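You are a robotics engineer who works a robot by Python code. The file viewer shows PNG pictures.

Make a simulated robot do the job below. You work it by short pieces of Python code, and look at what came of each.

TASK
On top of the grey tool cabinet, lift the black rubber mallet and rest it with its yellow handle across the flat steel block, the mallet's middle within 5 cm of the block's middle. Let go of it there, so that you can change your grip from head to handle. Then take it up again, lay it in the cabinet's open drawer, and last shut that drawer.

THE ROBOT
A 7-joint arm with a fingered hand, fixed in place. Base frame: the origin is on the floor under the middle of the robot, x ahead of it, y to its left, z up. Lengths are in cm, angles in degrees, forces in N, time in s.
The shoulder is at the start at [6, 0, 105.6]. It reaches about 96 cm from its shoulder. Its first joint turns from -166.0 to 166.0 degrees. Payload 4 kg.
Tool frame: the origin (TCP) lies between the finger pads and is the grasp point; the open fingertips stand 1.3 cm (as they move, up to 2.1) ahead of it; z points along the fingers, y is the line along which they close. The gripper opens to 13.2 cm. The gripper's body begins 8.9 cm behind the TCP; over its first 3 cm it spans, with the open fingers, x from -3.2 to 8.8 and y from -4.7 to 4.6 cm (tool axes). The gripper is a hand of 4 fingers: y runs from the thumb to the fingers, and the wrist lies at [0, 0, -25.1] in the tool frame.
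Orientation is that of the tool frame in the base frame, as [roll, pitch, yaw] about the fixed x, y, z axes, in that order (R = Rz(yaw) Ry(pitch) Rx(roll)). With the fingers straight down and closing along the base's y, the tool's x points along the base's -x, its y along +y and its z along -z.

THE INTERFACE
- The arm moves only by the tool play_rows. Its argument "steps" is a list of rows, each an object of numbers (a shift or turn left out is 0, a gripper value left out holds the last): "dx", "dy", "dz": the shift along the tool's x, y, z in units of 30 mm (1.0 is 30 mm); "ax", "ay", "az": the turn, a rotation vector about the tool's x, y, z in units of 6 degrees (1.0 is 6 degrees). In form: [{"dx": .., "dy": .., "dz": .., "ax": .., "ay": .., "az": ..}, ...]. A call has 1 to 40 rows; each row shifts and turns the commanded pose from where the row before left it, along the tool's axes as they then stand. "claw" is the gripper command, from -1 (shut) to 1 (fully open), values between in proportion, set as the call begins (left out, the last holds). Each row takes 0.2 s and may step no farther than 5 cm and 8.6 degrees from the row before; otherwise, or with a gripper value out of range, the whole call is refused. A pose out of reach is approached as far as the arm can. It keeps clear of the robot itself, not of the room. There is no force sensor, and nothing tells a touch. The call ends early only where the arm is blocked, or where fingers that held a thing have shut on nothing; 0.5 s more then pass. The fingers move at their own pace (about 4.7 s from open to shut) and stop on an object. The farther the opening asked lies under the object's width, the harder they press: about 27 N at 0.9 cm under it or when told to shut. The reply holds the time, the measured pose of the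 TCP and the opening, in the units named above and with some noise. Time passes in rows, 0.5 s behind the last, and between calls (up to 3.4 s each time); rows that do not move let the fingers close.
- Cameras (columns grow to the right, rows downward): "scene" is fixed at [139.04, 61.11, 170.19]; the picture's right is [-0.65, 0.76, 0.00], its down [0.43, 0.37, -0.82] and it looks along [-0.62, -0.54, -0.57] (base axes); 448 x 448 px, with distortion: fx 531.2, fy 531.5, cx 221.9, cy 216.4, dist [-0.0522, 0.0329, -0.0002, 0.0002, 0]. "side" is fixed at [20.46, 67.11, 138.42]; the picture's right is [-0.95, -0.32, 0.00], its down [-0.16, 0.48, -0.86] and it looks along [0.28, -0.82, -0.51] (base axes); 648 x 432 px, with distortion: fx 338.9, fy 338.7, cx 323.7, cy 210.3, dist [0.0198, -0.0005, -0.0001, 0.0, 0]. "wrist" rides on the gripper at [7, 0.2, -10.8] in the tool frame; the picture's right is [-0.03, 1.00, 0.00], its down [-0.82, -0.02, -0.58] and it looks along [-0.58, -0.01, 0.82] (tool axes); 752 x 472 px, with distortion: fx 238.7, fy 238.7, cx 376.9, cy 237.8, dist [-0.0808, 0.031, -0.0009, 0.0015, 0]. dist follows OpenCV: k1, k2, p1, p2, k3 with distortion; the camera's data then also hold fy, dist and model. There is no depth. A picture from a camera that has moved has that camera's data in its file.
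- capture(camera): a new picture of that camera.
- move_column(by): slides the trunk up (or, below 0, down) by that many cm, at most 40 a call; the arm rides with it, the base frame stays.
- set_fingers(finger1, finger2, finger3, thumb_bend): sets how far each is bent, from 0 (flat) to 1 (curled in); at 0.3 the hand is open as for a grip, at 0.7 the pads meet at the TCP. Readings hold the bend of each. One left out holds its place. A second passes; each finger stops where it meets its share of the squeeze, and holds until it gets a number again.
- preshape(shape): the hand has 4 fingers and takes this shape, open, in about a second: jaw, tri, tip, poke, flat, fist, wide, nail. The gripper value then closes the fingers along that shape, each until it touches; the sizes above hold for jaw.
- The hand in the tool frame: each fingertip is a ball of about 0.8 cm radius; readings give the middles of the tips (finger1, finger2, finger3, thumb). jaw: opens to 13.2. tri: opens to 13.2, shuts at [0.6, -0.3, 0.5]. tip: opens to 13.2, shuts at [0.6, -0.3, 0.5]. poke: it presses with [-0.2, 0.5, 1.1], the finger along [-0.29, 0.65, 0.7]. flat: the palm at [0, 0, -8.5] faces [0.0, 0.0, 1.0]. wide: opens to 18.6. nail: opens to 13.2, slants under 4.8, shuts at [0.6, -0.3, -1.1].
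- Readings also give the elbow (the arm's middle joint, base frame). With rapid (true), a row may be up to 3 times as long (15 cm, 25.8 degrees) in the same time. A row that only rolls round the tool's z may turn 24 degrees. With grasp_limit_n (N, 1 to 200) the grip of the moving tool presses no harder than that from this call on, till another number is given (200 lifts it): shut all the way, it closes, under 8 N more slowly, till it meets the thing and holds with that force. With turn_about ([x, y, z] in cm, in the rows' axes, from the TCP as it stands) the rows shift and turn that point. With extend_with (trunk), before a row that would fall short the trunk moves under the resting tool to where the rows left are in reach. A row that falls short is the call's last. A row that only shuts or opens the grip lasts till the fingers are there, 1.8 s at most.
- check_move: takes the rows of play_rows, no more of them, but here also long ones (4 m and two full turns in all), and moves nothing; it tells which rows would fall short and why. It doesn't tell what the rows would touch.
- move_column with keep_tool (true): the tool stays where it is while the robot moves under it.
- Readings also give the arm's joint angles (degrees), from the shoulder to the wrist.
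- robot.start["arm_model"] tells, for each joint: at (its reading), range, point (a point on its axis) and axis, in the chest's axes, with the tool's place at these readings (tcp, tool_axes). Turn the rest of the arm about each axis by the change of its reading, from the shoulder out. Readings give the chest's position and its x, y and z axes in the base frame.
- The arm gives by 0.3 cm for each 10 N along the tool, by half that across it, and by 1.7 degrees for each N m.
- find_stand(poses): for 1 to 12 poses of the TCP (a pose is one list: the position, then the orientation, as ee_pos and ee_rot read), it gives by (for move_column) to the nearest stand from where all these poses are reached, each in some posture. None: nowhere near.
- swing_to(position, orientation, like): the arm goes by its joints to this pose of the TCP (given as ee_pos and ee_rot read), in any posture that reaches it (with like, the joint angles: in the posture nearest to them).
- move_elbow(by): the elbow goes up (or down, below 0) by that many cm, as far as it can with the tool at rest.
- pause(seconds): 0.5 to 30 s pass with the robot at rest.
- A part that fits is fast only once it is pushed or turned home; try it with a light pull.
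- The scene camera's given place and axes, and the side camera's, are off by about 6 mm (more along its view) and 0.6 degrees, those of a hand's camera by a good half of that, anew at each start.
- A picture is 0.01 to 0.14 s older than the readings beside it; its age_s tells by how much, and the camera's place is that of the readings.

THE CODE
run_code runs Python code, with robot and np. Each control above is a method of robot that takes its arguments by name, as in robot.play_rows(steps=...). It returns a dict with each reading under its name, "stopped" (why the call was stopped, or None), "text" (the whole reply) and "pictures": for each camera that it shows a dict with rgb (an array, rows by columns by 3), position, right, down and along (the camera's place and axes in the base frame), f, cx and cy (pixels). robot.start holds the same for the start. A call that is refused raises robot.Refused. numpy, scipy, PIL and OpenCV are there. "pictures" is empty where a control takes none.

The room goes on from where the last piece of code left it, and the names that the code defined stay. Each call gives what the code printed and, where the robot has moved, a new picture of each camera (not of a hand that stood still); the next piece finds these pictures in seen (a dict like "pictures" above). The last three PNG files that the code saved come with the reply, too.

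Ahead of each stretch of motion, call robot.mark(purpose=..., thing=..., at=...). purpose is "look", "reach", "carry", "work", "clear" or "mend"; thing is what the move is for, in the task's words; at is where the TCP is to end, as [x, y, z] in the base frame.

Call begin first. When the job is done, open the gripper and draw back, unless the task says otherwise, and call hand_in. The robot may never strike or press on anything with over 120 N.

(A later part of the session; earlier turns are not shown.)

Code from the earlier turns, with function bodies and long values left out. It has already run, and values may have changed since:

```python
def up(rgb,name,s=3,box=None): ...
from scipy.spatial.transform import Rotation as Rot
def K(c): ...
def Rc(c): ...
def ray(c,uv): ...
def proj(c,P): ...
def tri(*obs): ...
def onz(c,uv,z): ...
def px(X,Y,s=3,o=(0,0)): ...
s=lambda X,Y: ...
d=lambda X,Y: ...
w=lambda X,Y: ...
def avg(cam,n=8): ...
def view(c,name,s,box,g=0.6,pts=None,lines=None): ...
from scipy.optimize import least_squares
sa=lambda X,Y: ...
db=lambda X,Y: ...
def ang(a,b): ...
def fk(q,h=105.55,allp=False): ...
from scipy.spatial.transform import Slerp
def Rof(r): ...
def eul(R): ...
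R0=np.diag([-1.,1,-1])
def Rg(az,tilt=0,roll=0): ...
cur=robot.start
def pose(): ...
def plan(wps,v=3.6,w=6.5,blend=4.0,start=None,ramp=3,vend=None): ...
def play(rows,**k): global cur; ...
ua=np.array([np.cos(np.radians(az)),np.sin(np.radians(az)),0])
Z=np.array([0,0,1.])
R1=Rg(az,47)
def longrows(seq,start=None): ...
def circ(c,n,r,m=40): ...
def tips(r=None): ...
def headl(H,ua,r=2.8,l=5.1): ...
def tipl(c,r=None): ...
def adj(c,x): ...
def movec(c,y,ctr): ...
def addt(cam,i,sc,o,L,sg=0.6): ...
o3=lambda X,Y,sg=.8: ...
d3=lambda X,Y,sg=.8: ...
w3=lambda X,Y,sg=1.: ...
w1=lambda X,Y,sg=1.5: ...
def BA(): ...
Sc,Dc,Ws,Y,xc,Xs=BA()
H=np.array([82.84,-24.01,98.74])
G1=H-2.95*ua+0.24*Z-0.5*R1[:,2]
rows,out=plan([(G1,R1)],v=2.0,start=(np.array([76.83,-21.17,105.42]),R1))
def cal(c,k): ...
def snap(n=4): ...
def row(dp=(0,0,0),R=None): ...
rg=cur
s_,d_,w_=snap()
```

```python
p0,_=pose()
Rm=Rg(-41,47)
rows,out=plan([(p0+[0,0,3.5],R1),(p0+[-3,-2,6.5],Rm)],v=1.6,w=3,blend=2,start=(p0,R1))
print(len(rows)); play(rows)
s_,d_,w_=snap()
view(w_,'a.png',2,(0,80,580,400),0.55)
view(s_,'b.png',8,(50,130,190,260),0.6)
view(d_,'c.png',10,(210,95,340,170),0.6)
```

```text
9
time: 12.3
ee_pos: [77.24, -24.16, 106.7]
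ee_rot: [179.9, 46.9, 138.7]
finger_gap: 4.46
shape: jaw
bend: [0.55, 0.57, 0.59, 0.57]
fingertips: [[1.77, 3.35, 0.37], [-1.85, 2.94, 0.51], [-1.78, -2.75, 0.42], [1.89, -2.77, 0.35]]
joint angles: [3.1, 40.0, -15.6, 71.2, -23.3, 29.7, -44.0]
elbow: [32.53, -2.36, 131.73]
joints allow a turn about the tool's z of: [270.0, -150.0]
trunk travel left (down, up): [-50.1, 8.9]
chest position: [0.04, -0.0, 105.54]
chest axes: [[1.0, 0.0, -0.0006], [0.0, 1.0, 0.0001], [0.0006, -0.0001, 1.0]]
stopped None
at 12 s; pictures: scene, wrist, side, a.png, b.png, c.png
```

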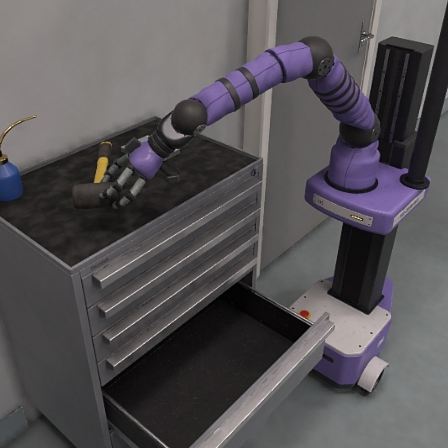

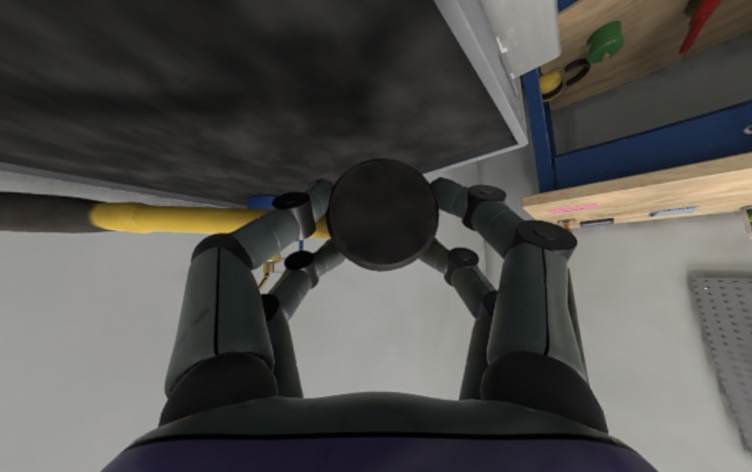

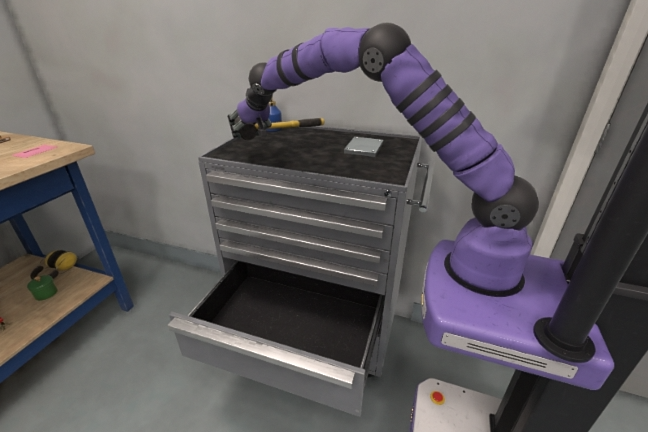

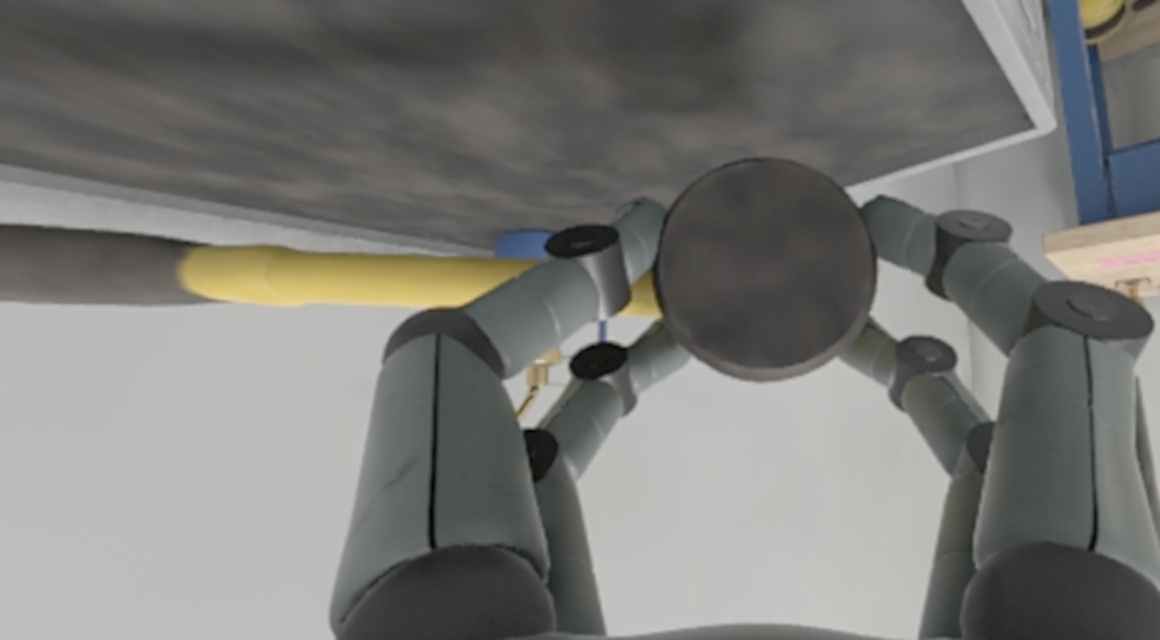

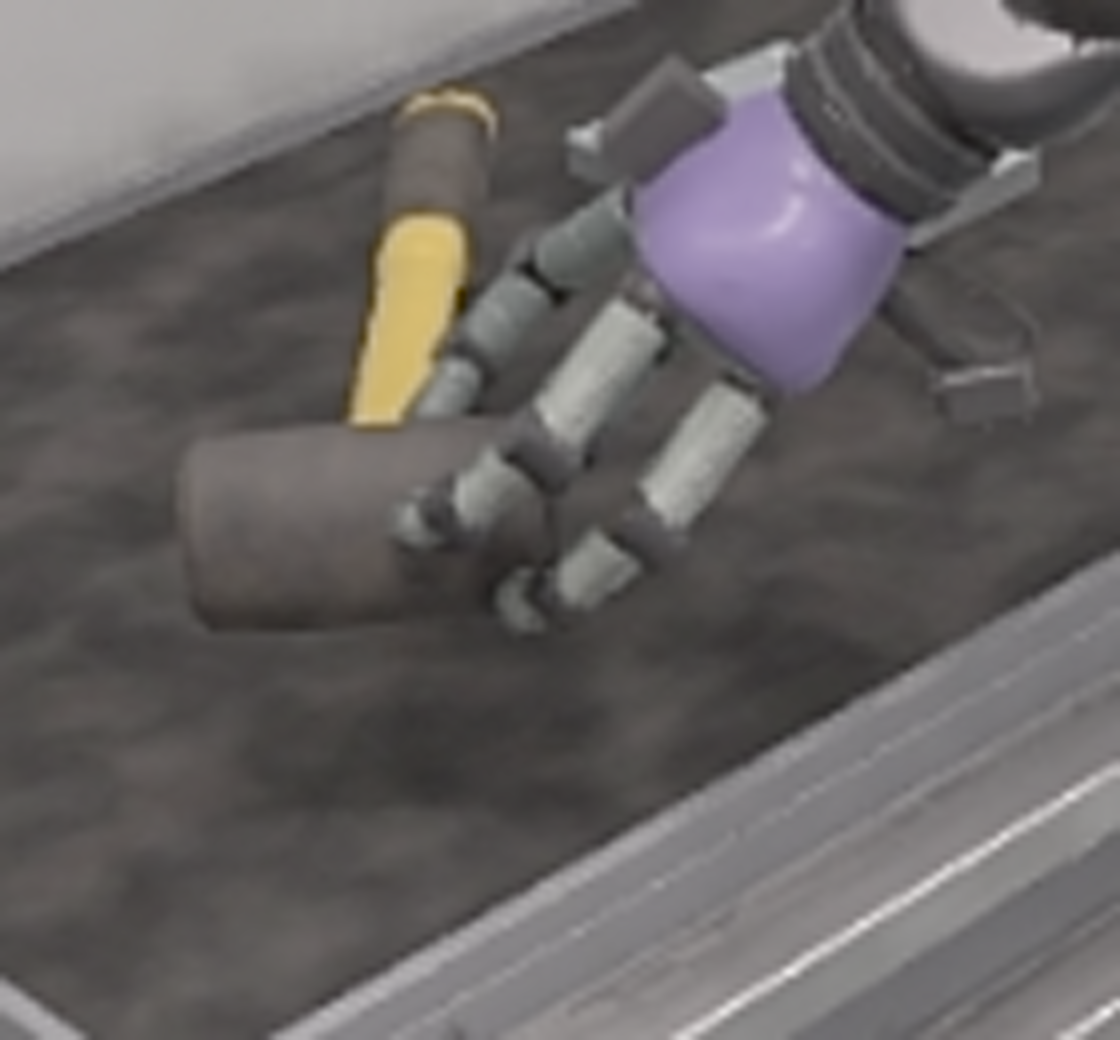

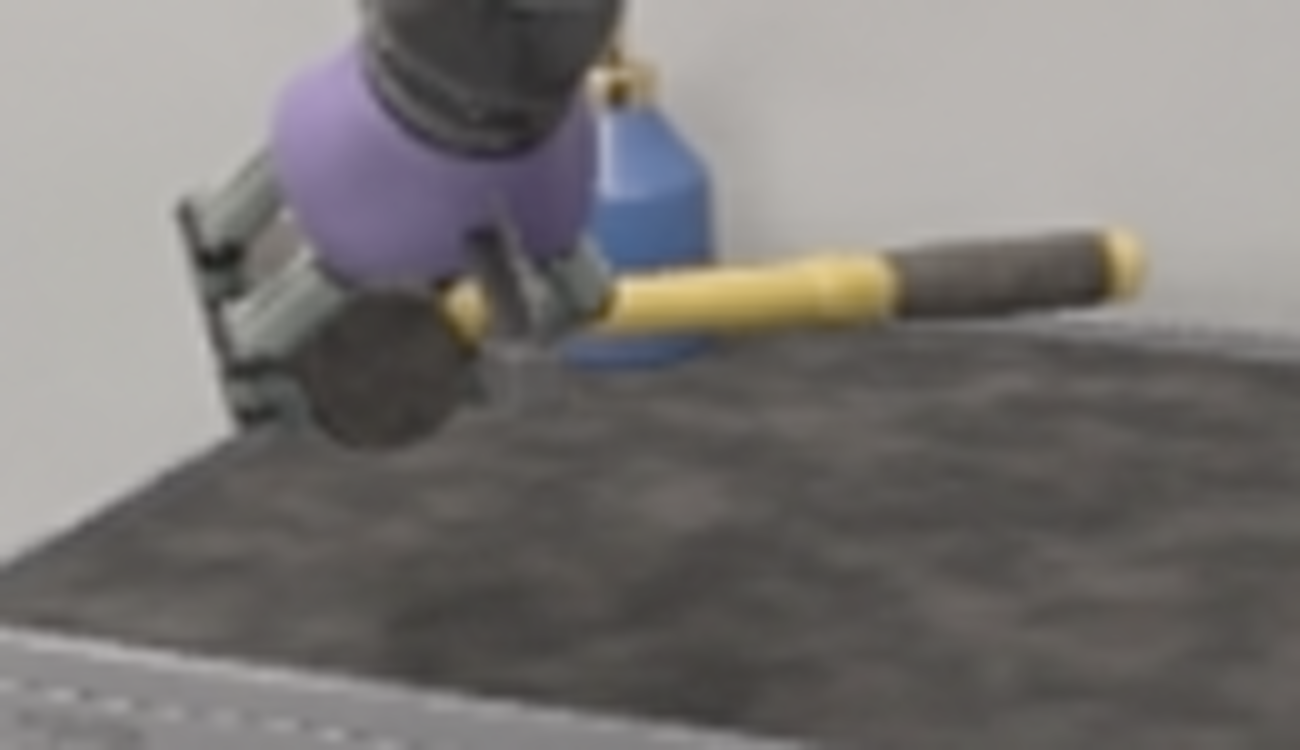

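```python
Ee,e=tri((s_,px(445,130,8,(50,130))),(d_,px(1120,265,10,(210,95))));print(Ee,e)
Nf,e=tri((w_,px(766,263,2,(0,80))),(d_,px(385,370,10,(210,95))),(s_,px(552,515,8,(50,130))));print(Nf,e)
Gy,e=tri((w_,px(195,271,2,(0,80))),(d_,px(885,287,10,(210,95))),(s_,px(424,243,8,(50,130))));print(Gy,e)
o,dr=ray(s_,px(197,535,8,(50,130)))
def f(x):
    F=o+dr*x[0];a=(F-Nf)/np.linalg.norm(F-Nf);return [(Ee-(Nf+5*a))@a]
x=least_squares(f,[125.]).x;F=o+dr*x[0];a=(F-Nf)/np.linalg.norm(F-Nf);Hc=Nf+5*a;hd=(Ee-Hc)/np.linalg.norm(Ee-Hc)
print(F,np.linalg.norm(F-Nf),Hc,np.linalg.norm(Ee-Hc),np.linalg.norm(Gy-Hc))
azel=lambda v:(round(np.degrees(np.arctan2(v[1],v[0])),1),round(np.degrees(np.arcsin(v[2]/np.linalg.norm(v))),1))
print('axis',azel(a),'handle',azel(hd))
p,R=pose();Ht=R.T@(Hc-p);print('in tool',Ht,'at grasp',Rof(rg).T@(H-np.array(rg['ee_pos'])))
Q,_=Rot.align_vectors([[-1,0,-0.008],[0,-1,0]],[hd,a]);R2=Q.as_matrix()@R;print(eul(R2))
B=np.array([44.45,-47.3,97.27]);H2=np.array([55.5,-47.3,98.74]);G2=H2-R2@Ht;print(G2)
```

```text
[ 60.46 -47.26 103.98] [0.13, 0.13]
[ 76.03 -22.84 105.97] [0.13, 0.05, 0.12]
[ 66.52 -40.4  104.6 ] [0.32, 0.13, 0.24]
[ 83.31599033 -29.48735481 105.74868761] 9.865189317889868 [ 79.72277776 -26.20909642 105.85783165] 28.595828367499298 19.423625441398446
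axis (np.float64(-42.4), np.float64(-1.3)) handle (np.float64(-132.5), np.float64(-3.8))
in tool [-1.58360191  0.09411988  2.92499154] at grasp [-1.71900522  0.01096904  2.67932841]
[-175.12, 48.02, 94.79]
[ 55.38507281 -44.06671709  99.51775475]
at 12 s; pictures: none, as the robot has not moved
```

```python
robot.mark(purpose='carry',thing='black rubber mallet',at=[float(x) for x in G2])
rows,out=plan([(G2+[0.5,0.5,6],R2),(G2+2.0*Z,R2)],v=2.8,w=5,blend=3)
print(len(rows),robot.check_move(steps=rows)['text']); play(rows)
s_,d_,w_=snap()
def blk(x0=38.88,x1=50.0,y0=-54.2,y1=-40.4,z=97.27):
    c=np.array([[x0,y0,z],[x1,y0,z],[x1,y1,z],[x0,y1,z],[x0,y0,z]]);return [np.linspace(c[i],c[i+1],10) for i in range(4)]
view(w_,'a.png',3,(0,80,480,330),0.55,lines=blk())
view(s_,'b.png',8,(80,80,220,210),0.6)
view(d_,'c.png',10,(290,95,420,170),0.6)
```

```text
15 every row is in reach
fingertips at the last pose, as now bent (base frame): [[58.7, -43.2, 99.7], [58.5, -45.7, 102.3], [52.9, -45.7, 102.7], [52.6, -43.3, 99.9]]
time: 15.8
ee_pos: [55.59, -44.22, 101.44]
ee_rot: [-175.1, 48.3, 95.1]
finger_gap: 4.46
shape: jaw
bend: [0.55, 0.57, 0.59, 0.57]
fingertips: [[1.77, 3.35, 0.37], [-1.85, 2.94, 0.51], [-1.78, -2.75, 0.42], [1.89, -2.77, 0.35]]
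joint angles: [2.6, 44.3, -39.8, 83.2, -25.8, 38.4, -13.0]
elbow: [33.79, -3.83, 129.92]
joints allow a turn about the tool's z of: [240.0, -180.0]
trunk travel left (down, up): [-50.1, 8.9]
chest position: [0.03, -0.01, 105.54]
chest axes: [[1.0, 0.0, -0.0004], [0.0, 1.0, 0.0002], [0.0004, -0.0002, 1.0]]
stopped None
at 16 s; pictures: scene, wrist, side, a.png, b.png, c.png
```

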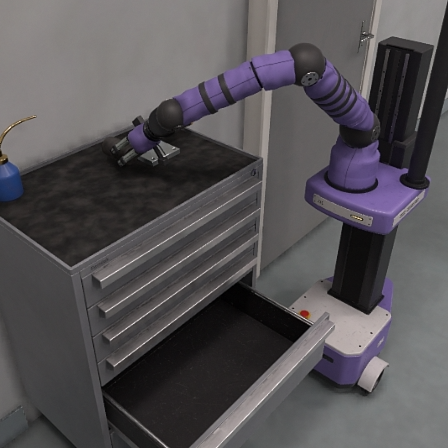

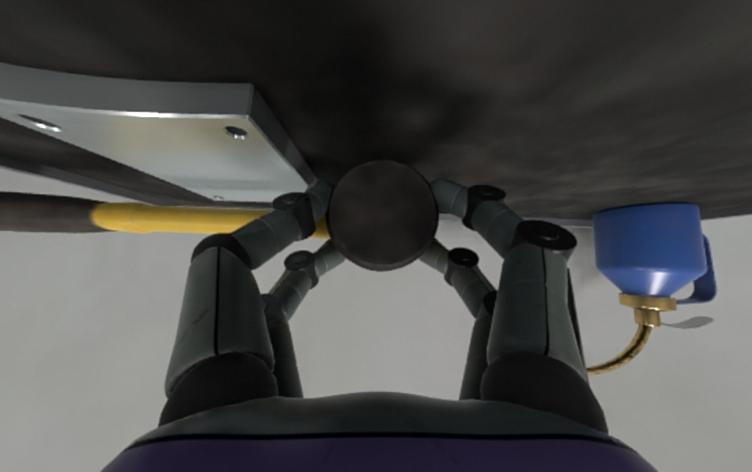

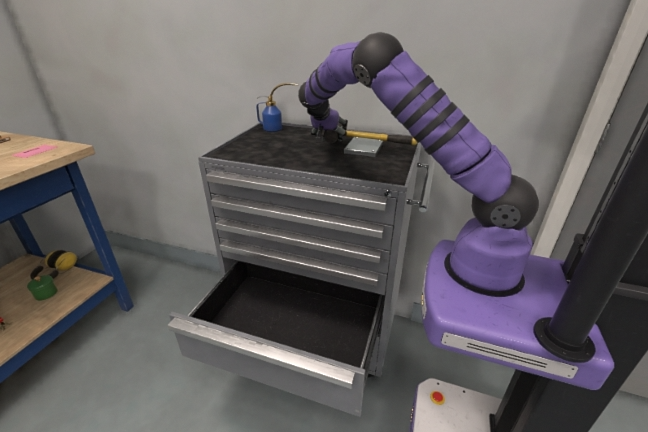

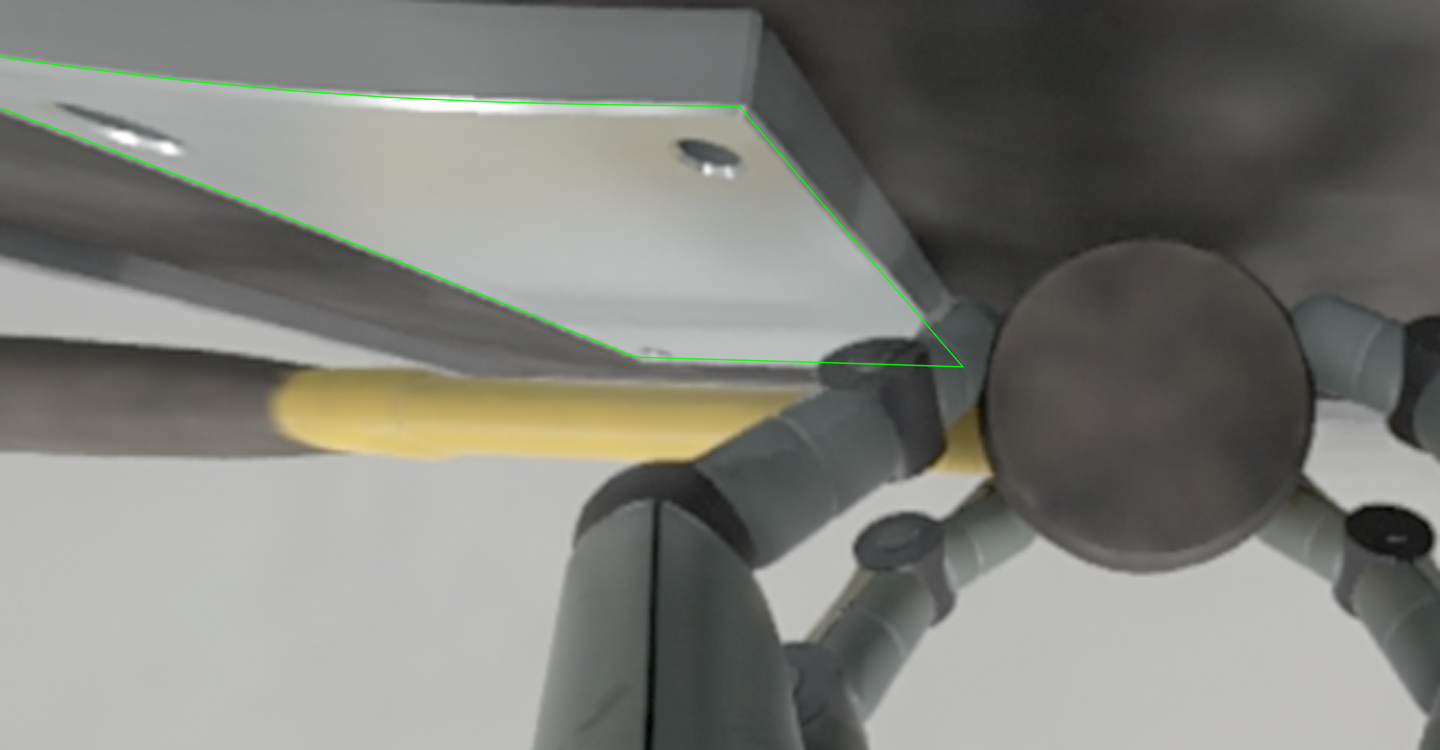

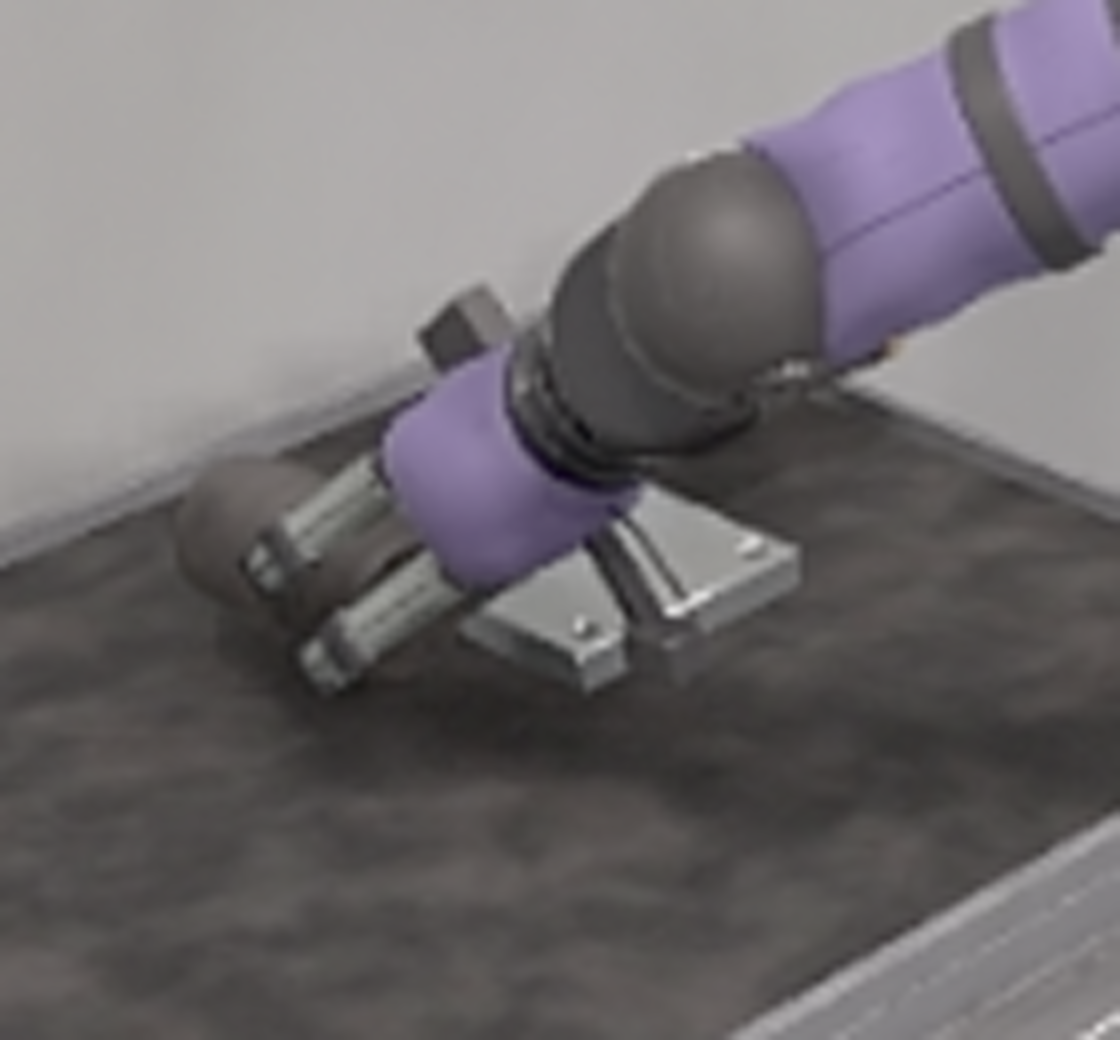

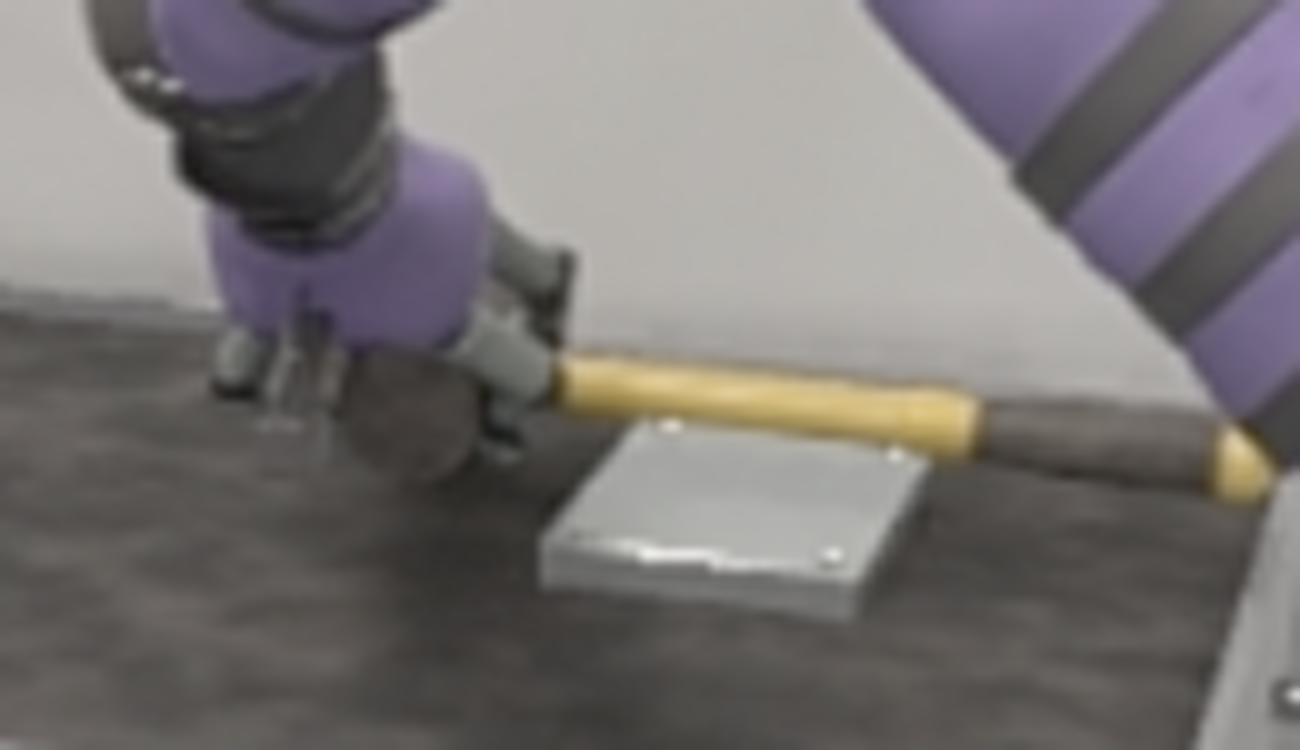

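```python
c1=onz(w_,px(746,104,3,(0,80)),97.27);o,dr=ray(w_,px(760,12,3,(0,80)));foot=o+dr*(c1[1]-o[1])/dr[1];print(c1,foot)
p,R=pose();Hn=p+R@Ht;print('head',Hn)
print('grip start',tri((w_,px(292,408,3,(0,80))),(d_,px(975,428,10,(290,95)))))
dz=98.72-Hn[2]-0.1;print(dz)
rows,out=plan([(p+dz*Z,R)],v=0.6);print(len(rows));play(rows)
s_,d_,w_=snap()
view(w_,'a.png',3,(0,80,480,330),0.55)
view(d_,'c.png',10,(290,95,420,170),0.6)
```

```text
[ 50.13 -40.35  97.27] [ 50.15393483 -40.35        95.87768239]
head [ 55.72215784 -47.45645627 100.67834772]
grip start (array([ 36.46, -46.88, 100.68]), [0.06, 0.06])
-2.0583477157512164
7
time: 17.7
ee_pos: [55.52, -44.27, 99.58]
ee_rot: [-175.1, 48.3, 95.1]
finger_gap: 4.45
shape: jaw
bend: [0.55, 0.57, 0.59, 0.57]
fingertips: [[1.77, 3.35, 0.37], [-1.85, 2.94, 0.51], [-1.78, -2.75, 0.42], [1.89, -2.77, 0.35]]
joint angles: [2.3, 46.0, -40.1, 84.3, -26.0, 36.4, -11.2]
elbow: [34.42, -3.83, 129.04]
joints allow a turn about the tool's z of: [240.0, -180.0]
trunk travel left (down, up): [-50.1, 8.9]
chest position: [0.03, -0.0, 105.55]
chest axes: [[1.0, 0.0, -0.0004], [0.0, 1.0, 0.0001], [0.0004, -0.0001, 1.0]]
stopped None
at 18 s; pictures: scene, wrist, side, a.png, c.png
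```

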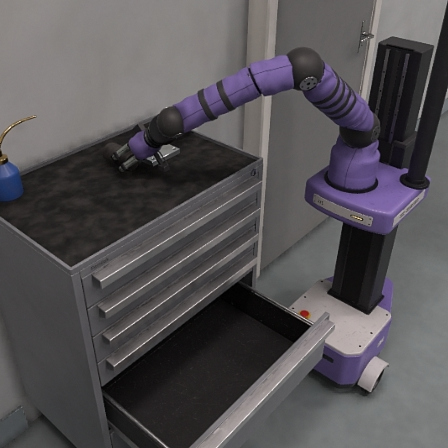

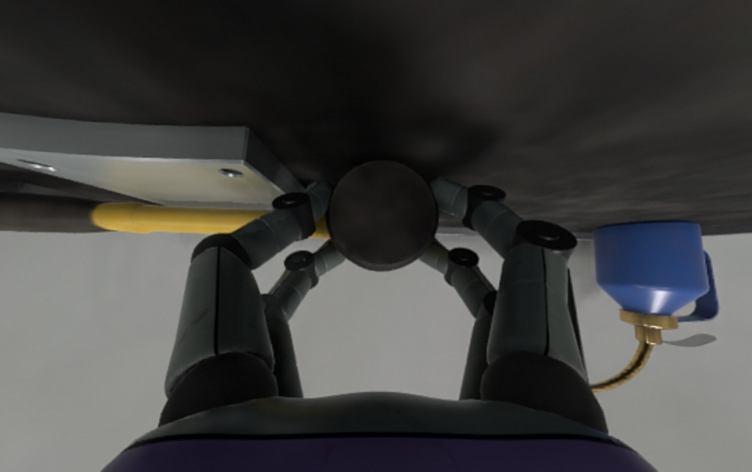

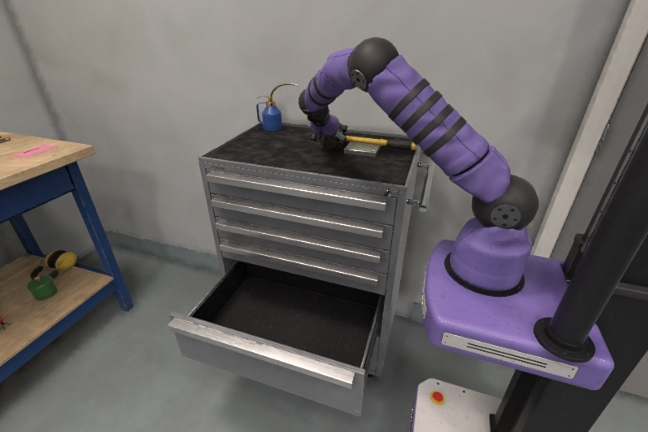

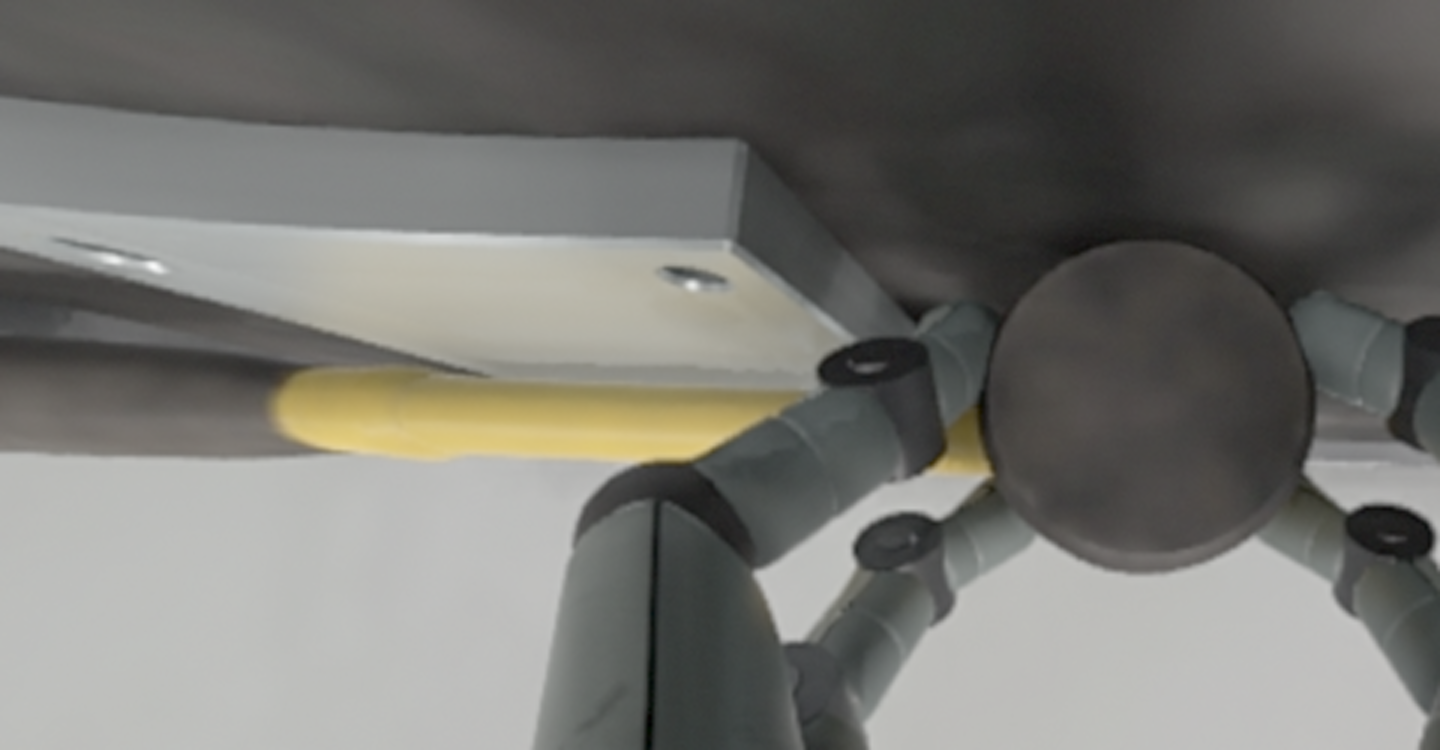

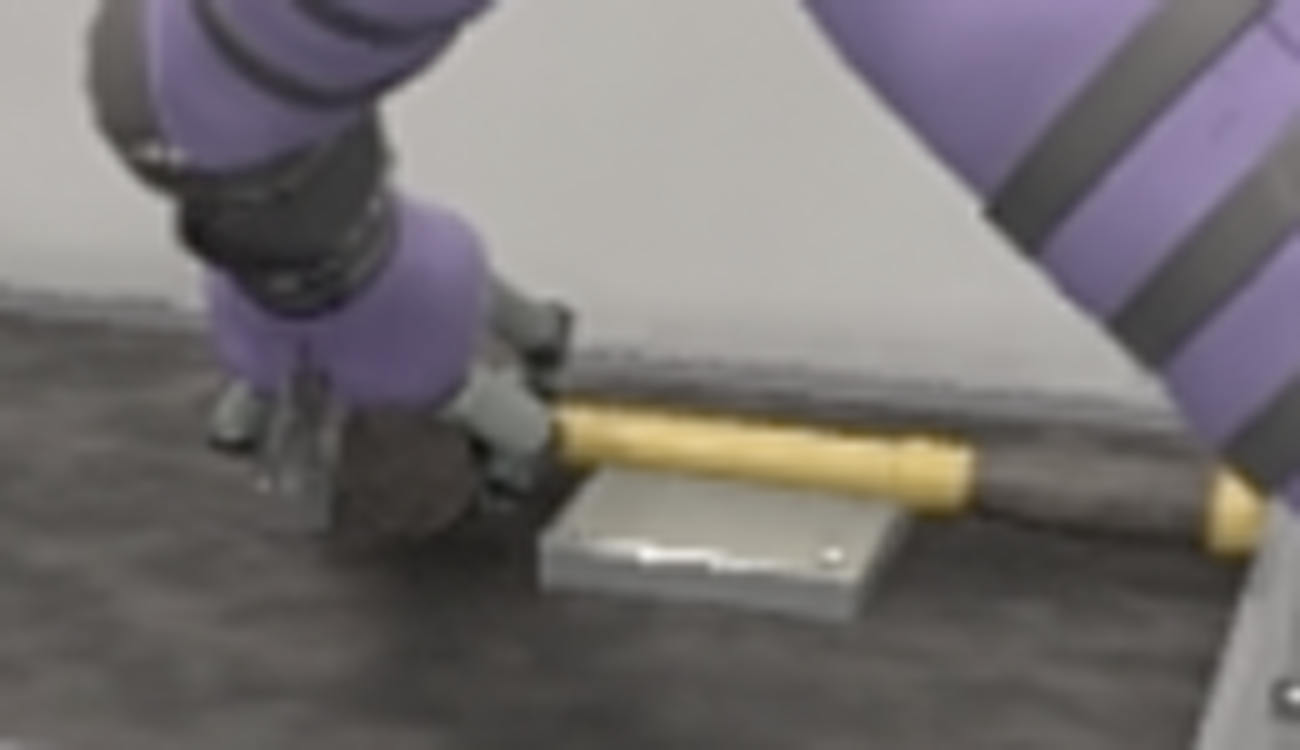

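```python
p,R=pose()
robot.mark(purpose='clear',thing='black rubber mallet',at=[float(x) for x in p-4*R[:,2]+Z])
claw=lambda g:2*g/13.2-1
play([row(-0.1*Z)]+[row()]*4,claw=claw(7.0))
print(tips().round(2))
s_,d_,w_=snap()
view(w_,'a.png',3,(0,80,480,330),0.55)
p,R=pose()
PG2=np.array([49.2,-46.8,104.0])
rows,out=plan([(p-4*R[:,2]+1.0*Z,R),([52.5,-42.5,105.5],Slerp([0,1],Rot.from_matrix([R,R0]))(0.35).as_matrix()),(PG2,R0)],v=2.0,w=7.5,blend=1.5)
print(len(rows),robot.check_move(steps=rows)['text'])
```

```text
time: 19.9
ee_pos: [55.47, -44.3, 99.41]
ee_rot: [-175.4, 47.9, 94.8]
finger_gap: 6.93
shape: jaw
bend: [0.49, 0.48, 0.49, 0.49]
fingertips: [[1.87, 4.31, 0.56], [-1.75, 4.39, 0.46], [-1.8, -4.31, 0.49], [1.96, -4.18, 0.45]]
joint angles: [2.7, 46.0, -39.6, 84.1, -25.7, 36.7, -11.7]
elbow: [34.11, -3.75, 129.17]
joints allow a turn about the tool's z of: [240.0, -180.0]
trunk travel left (down, up): [-50.1, 8.9]
chest position: [0.01, 0.01, 105.54]
chest axes: [[1.0, 0.0, -0.0002], [0.0, 1.0, 0.0], [0.0002, 0.0, 1.0]]
stopped None
[[ 59.66 -43.36  97.42]
 [ 59.94 -45.71 100.17]
 [ 51.26 -45.97 100.65]
 [ 51.18 -43.43  97.88]]
19 every row is in reach
fingertips at the last pose, as now bent (base frame): [[47.4, -42.3, 103.4], [51.0, -42.2, 103.4], [51.0, -50.9, 103.4], [47.3, -50.8, 103.4]]
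at 20 s; pictures: scene, wrist, side, a.png
```

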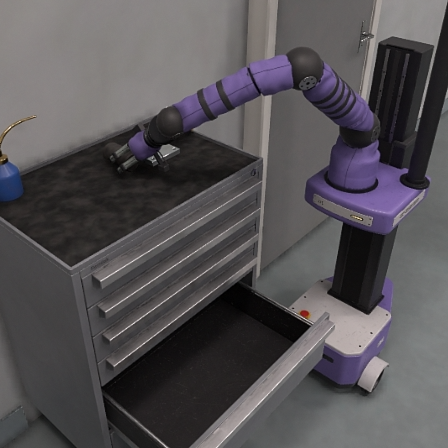

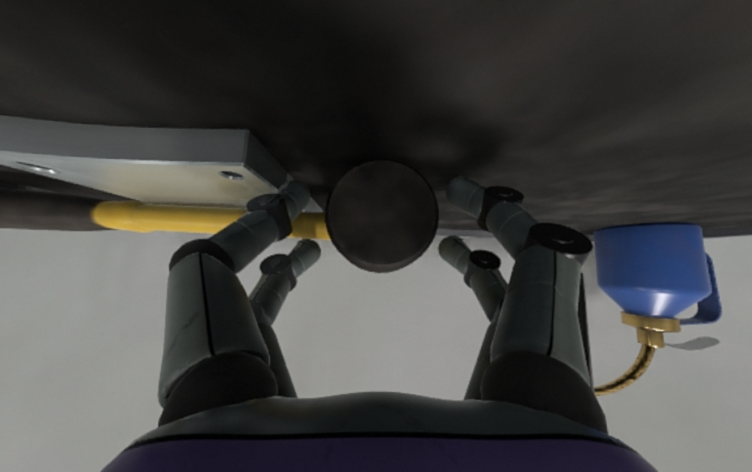

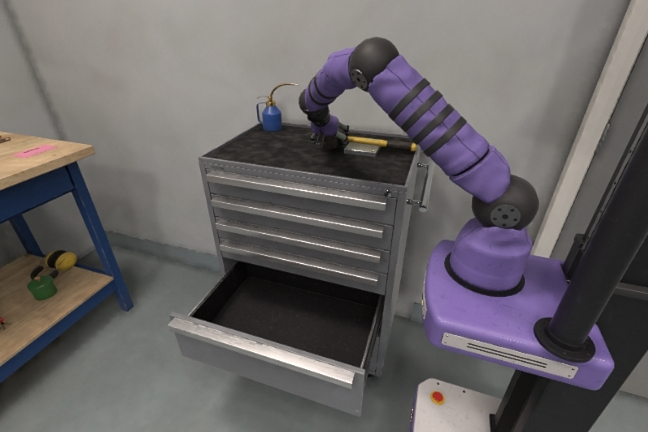

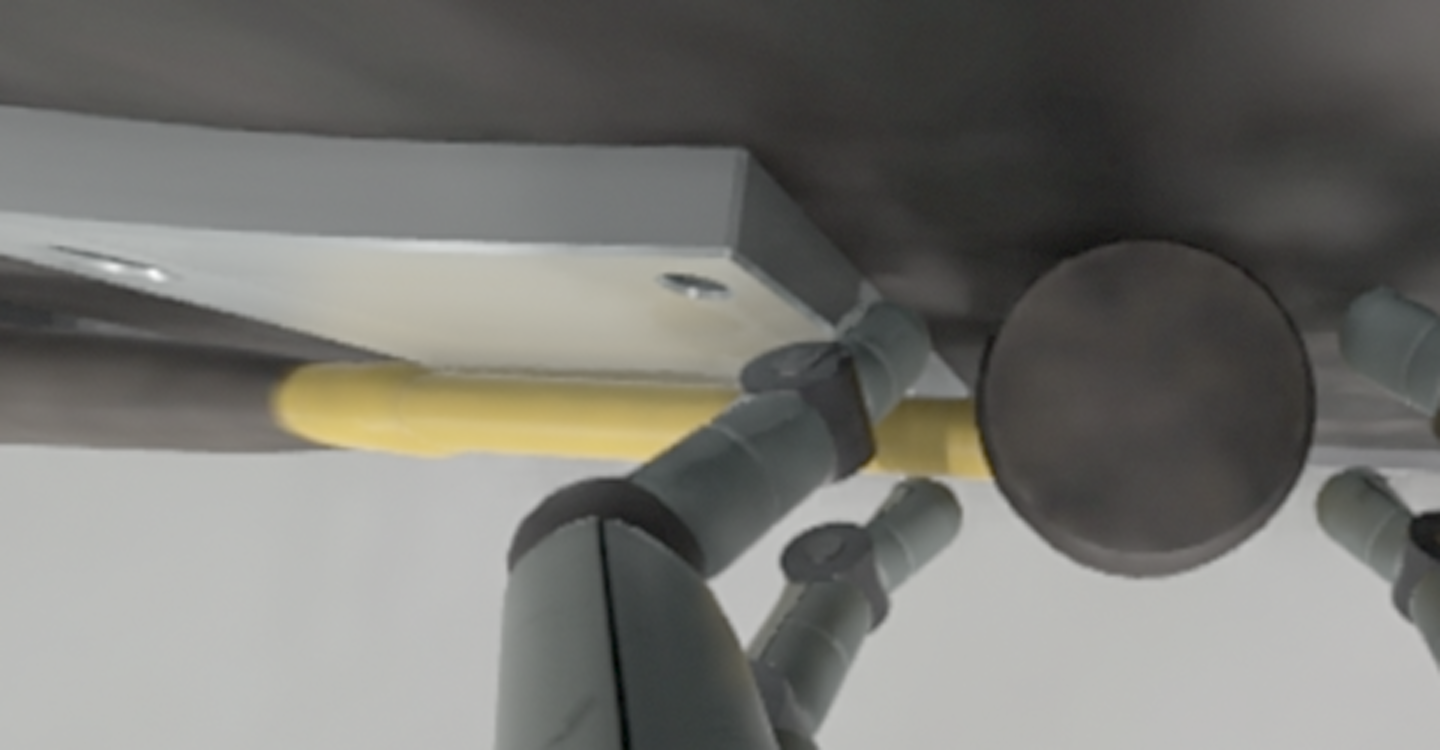

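```python
p,R=pose()
rows,out=plan([(p-4*R[:,2]+1.0*Z,R),([52.5,-39.5,109],Slerp([0,1],Rot.from_matrix([R,R0]))(0.35).as_matrix()),(PG2,R0)],v=2.2,w=7.5,blend=2.5)
ft=np.array(cur['fingertips'])
def clr(P):
    a=np.hypot(max(0,np.hypot(P[0]-55.6,P[2]-98.7)-2.75),max(0,abs(P[1]+47.45)-5));b=np.hypot(P[1]+47.4,P[2]-98.6)-1.25
    return min(a,b)-0.8
print([round(min(clr(q+Q@t) for t in ft),1) for q,Q in out])
ck=robot.check_move(steps=rows)['text'];print(len(rows),ck)
assert ck.startswith('every')
robot.mark(purpose='reach',thing='yellow handle of the mallet',at=[49.2,-47.3,98.9])
play(rows)
s_,d_,w_=snap()
view(w_,'a.png',3,(180,0,580,330),0.55,lines=blk(x1=50.15))
view(s_,'b.png',8,(80,80,220,210),0.6)
view(d_,'c.png',10,(300,95,430,170),0.6)
```

```text
[np.float64(0.6), np.float64(0.5), np.float64(1.0), np.float64(2.0), np.float64(3.0), np.float64(4.0), np.float64(5.2), np.float64(6.3), np.float64(6.8), np.float64(6.3), np.float64(5.5), np.float64(4.8), np.float64(4.2), np.float64(3.6), np.float64(3.2), np.float64(3.0), np.float64(3.0), np.float64(3.1), np.float64(3.1)]
19 every row is in reach
fingertips at the last pose, as now bent (base frame): [[47.5, -42.4, 103.4], [51.1, -42.3, 103.4], [51.1, -51.0, 103.4], [47.4, -50.9, 103.4]]
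time: 24.1
ee_pos: [49.14, -46.66, 103.96]
ee_rot: [-179.9, -0.2, 180.0]
finger_gap: 6.93
shape: jaw
bend: [0.49, 0.49, 0.49, 0.49]
fingertips: [[1.87, 4.31, 0.56], [-1.81, 4.38, 0.53], [-1.8, -4.31, 0.49], [1.94, -4.27, 0.49]]
joint angles: [47.6, 49.1, 1.3, 43.5, -1.2, 87.4, -136.7]
elbow: [26.61, -22.64, 126.69]
joints allow a turn about the tool's z of: [330.0, -40.0]
trunk travel left (down, up): [-50.1, 8.9]
chest position: [0.06, -0.04, 105.48]
chest axes: [[1.0, 0.0, -0.0003], [0.0, 1.0, 0.0001], [0.0003, -0.0001, 1.0]]
stopped None
at 24 s; pictures: scene, wrist, side, a.png, b.png, c.png
```

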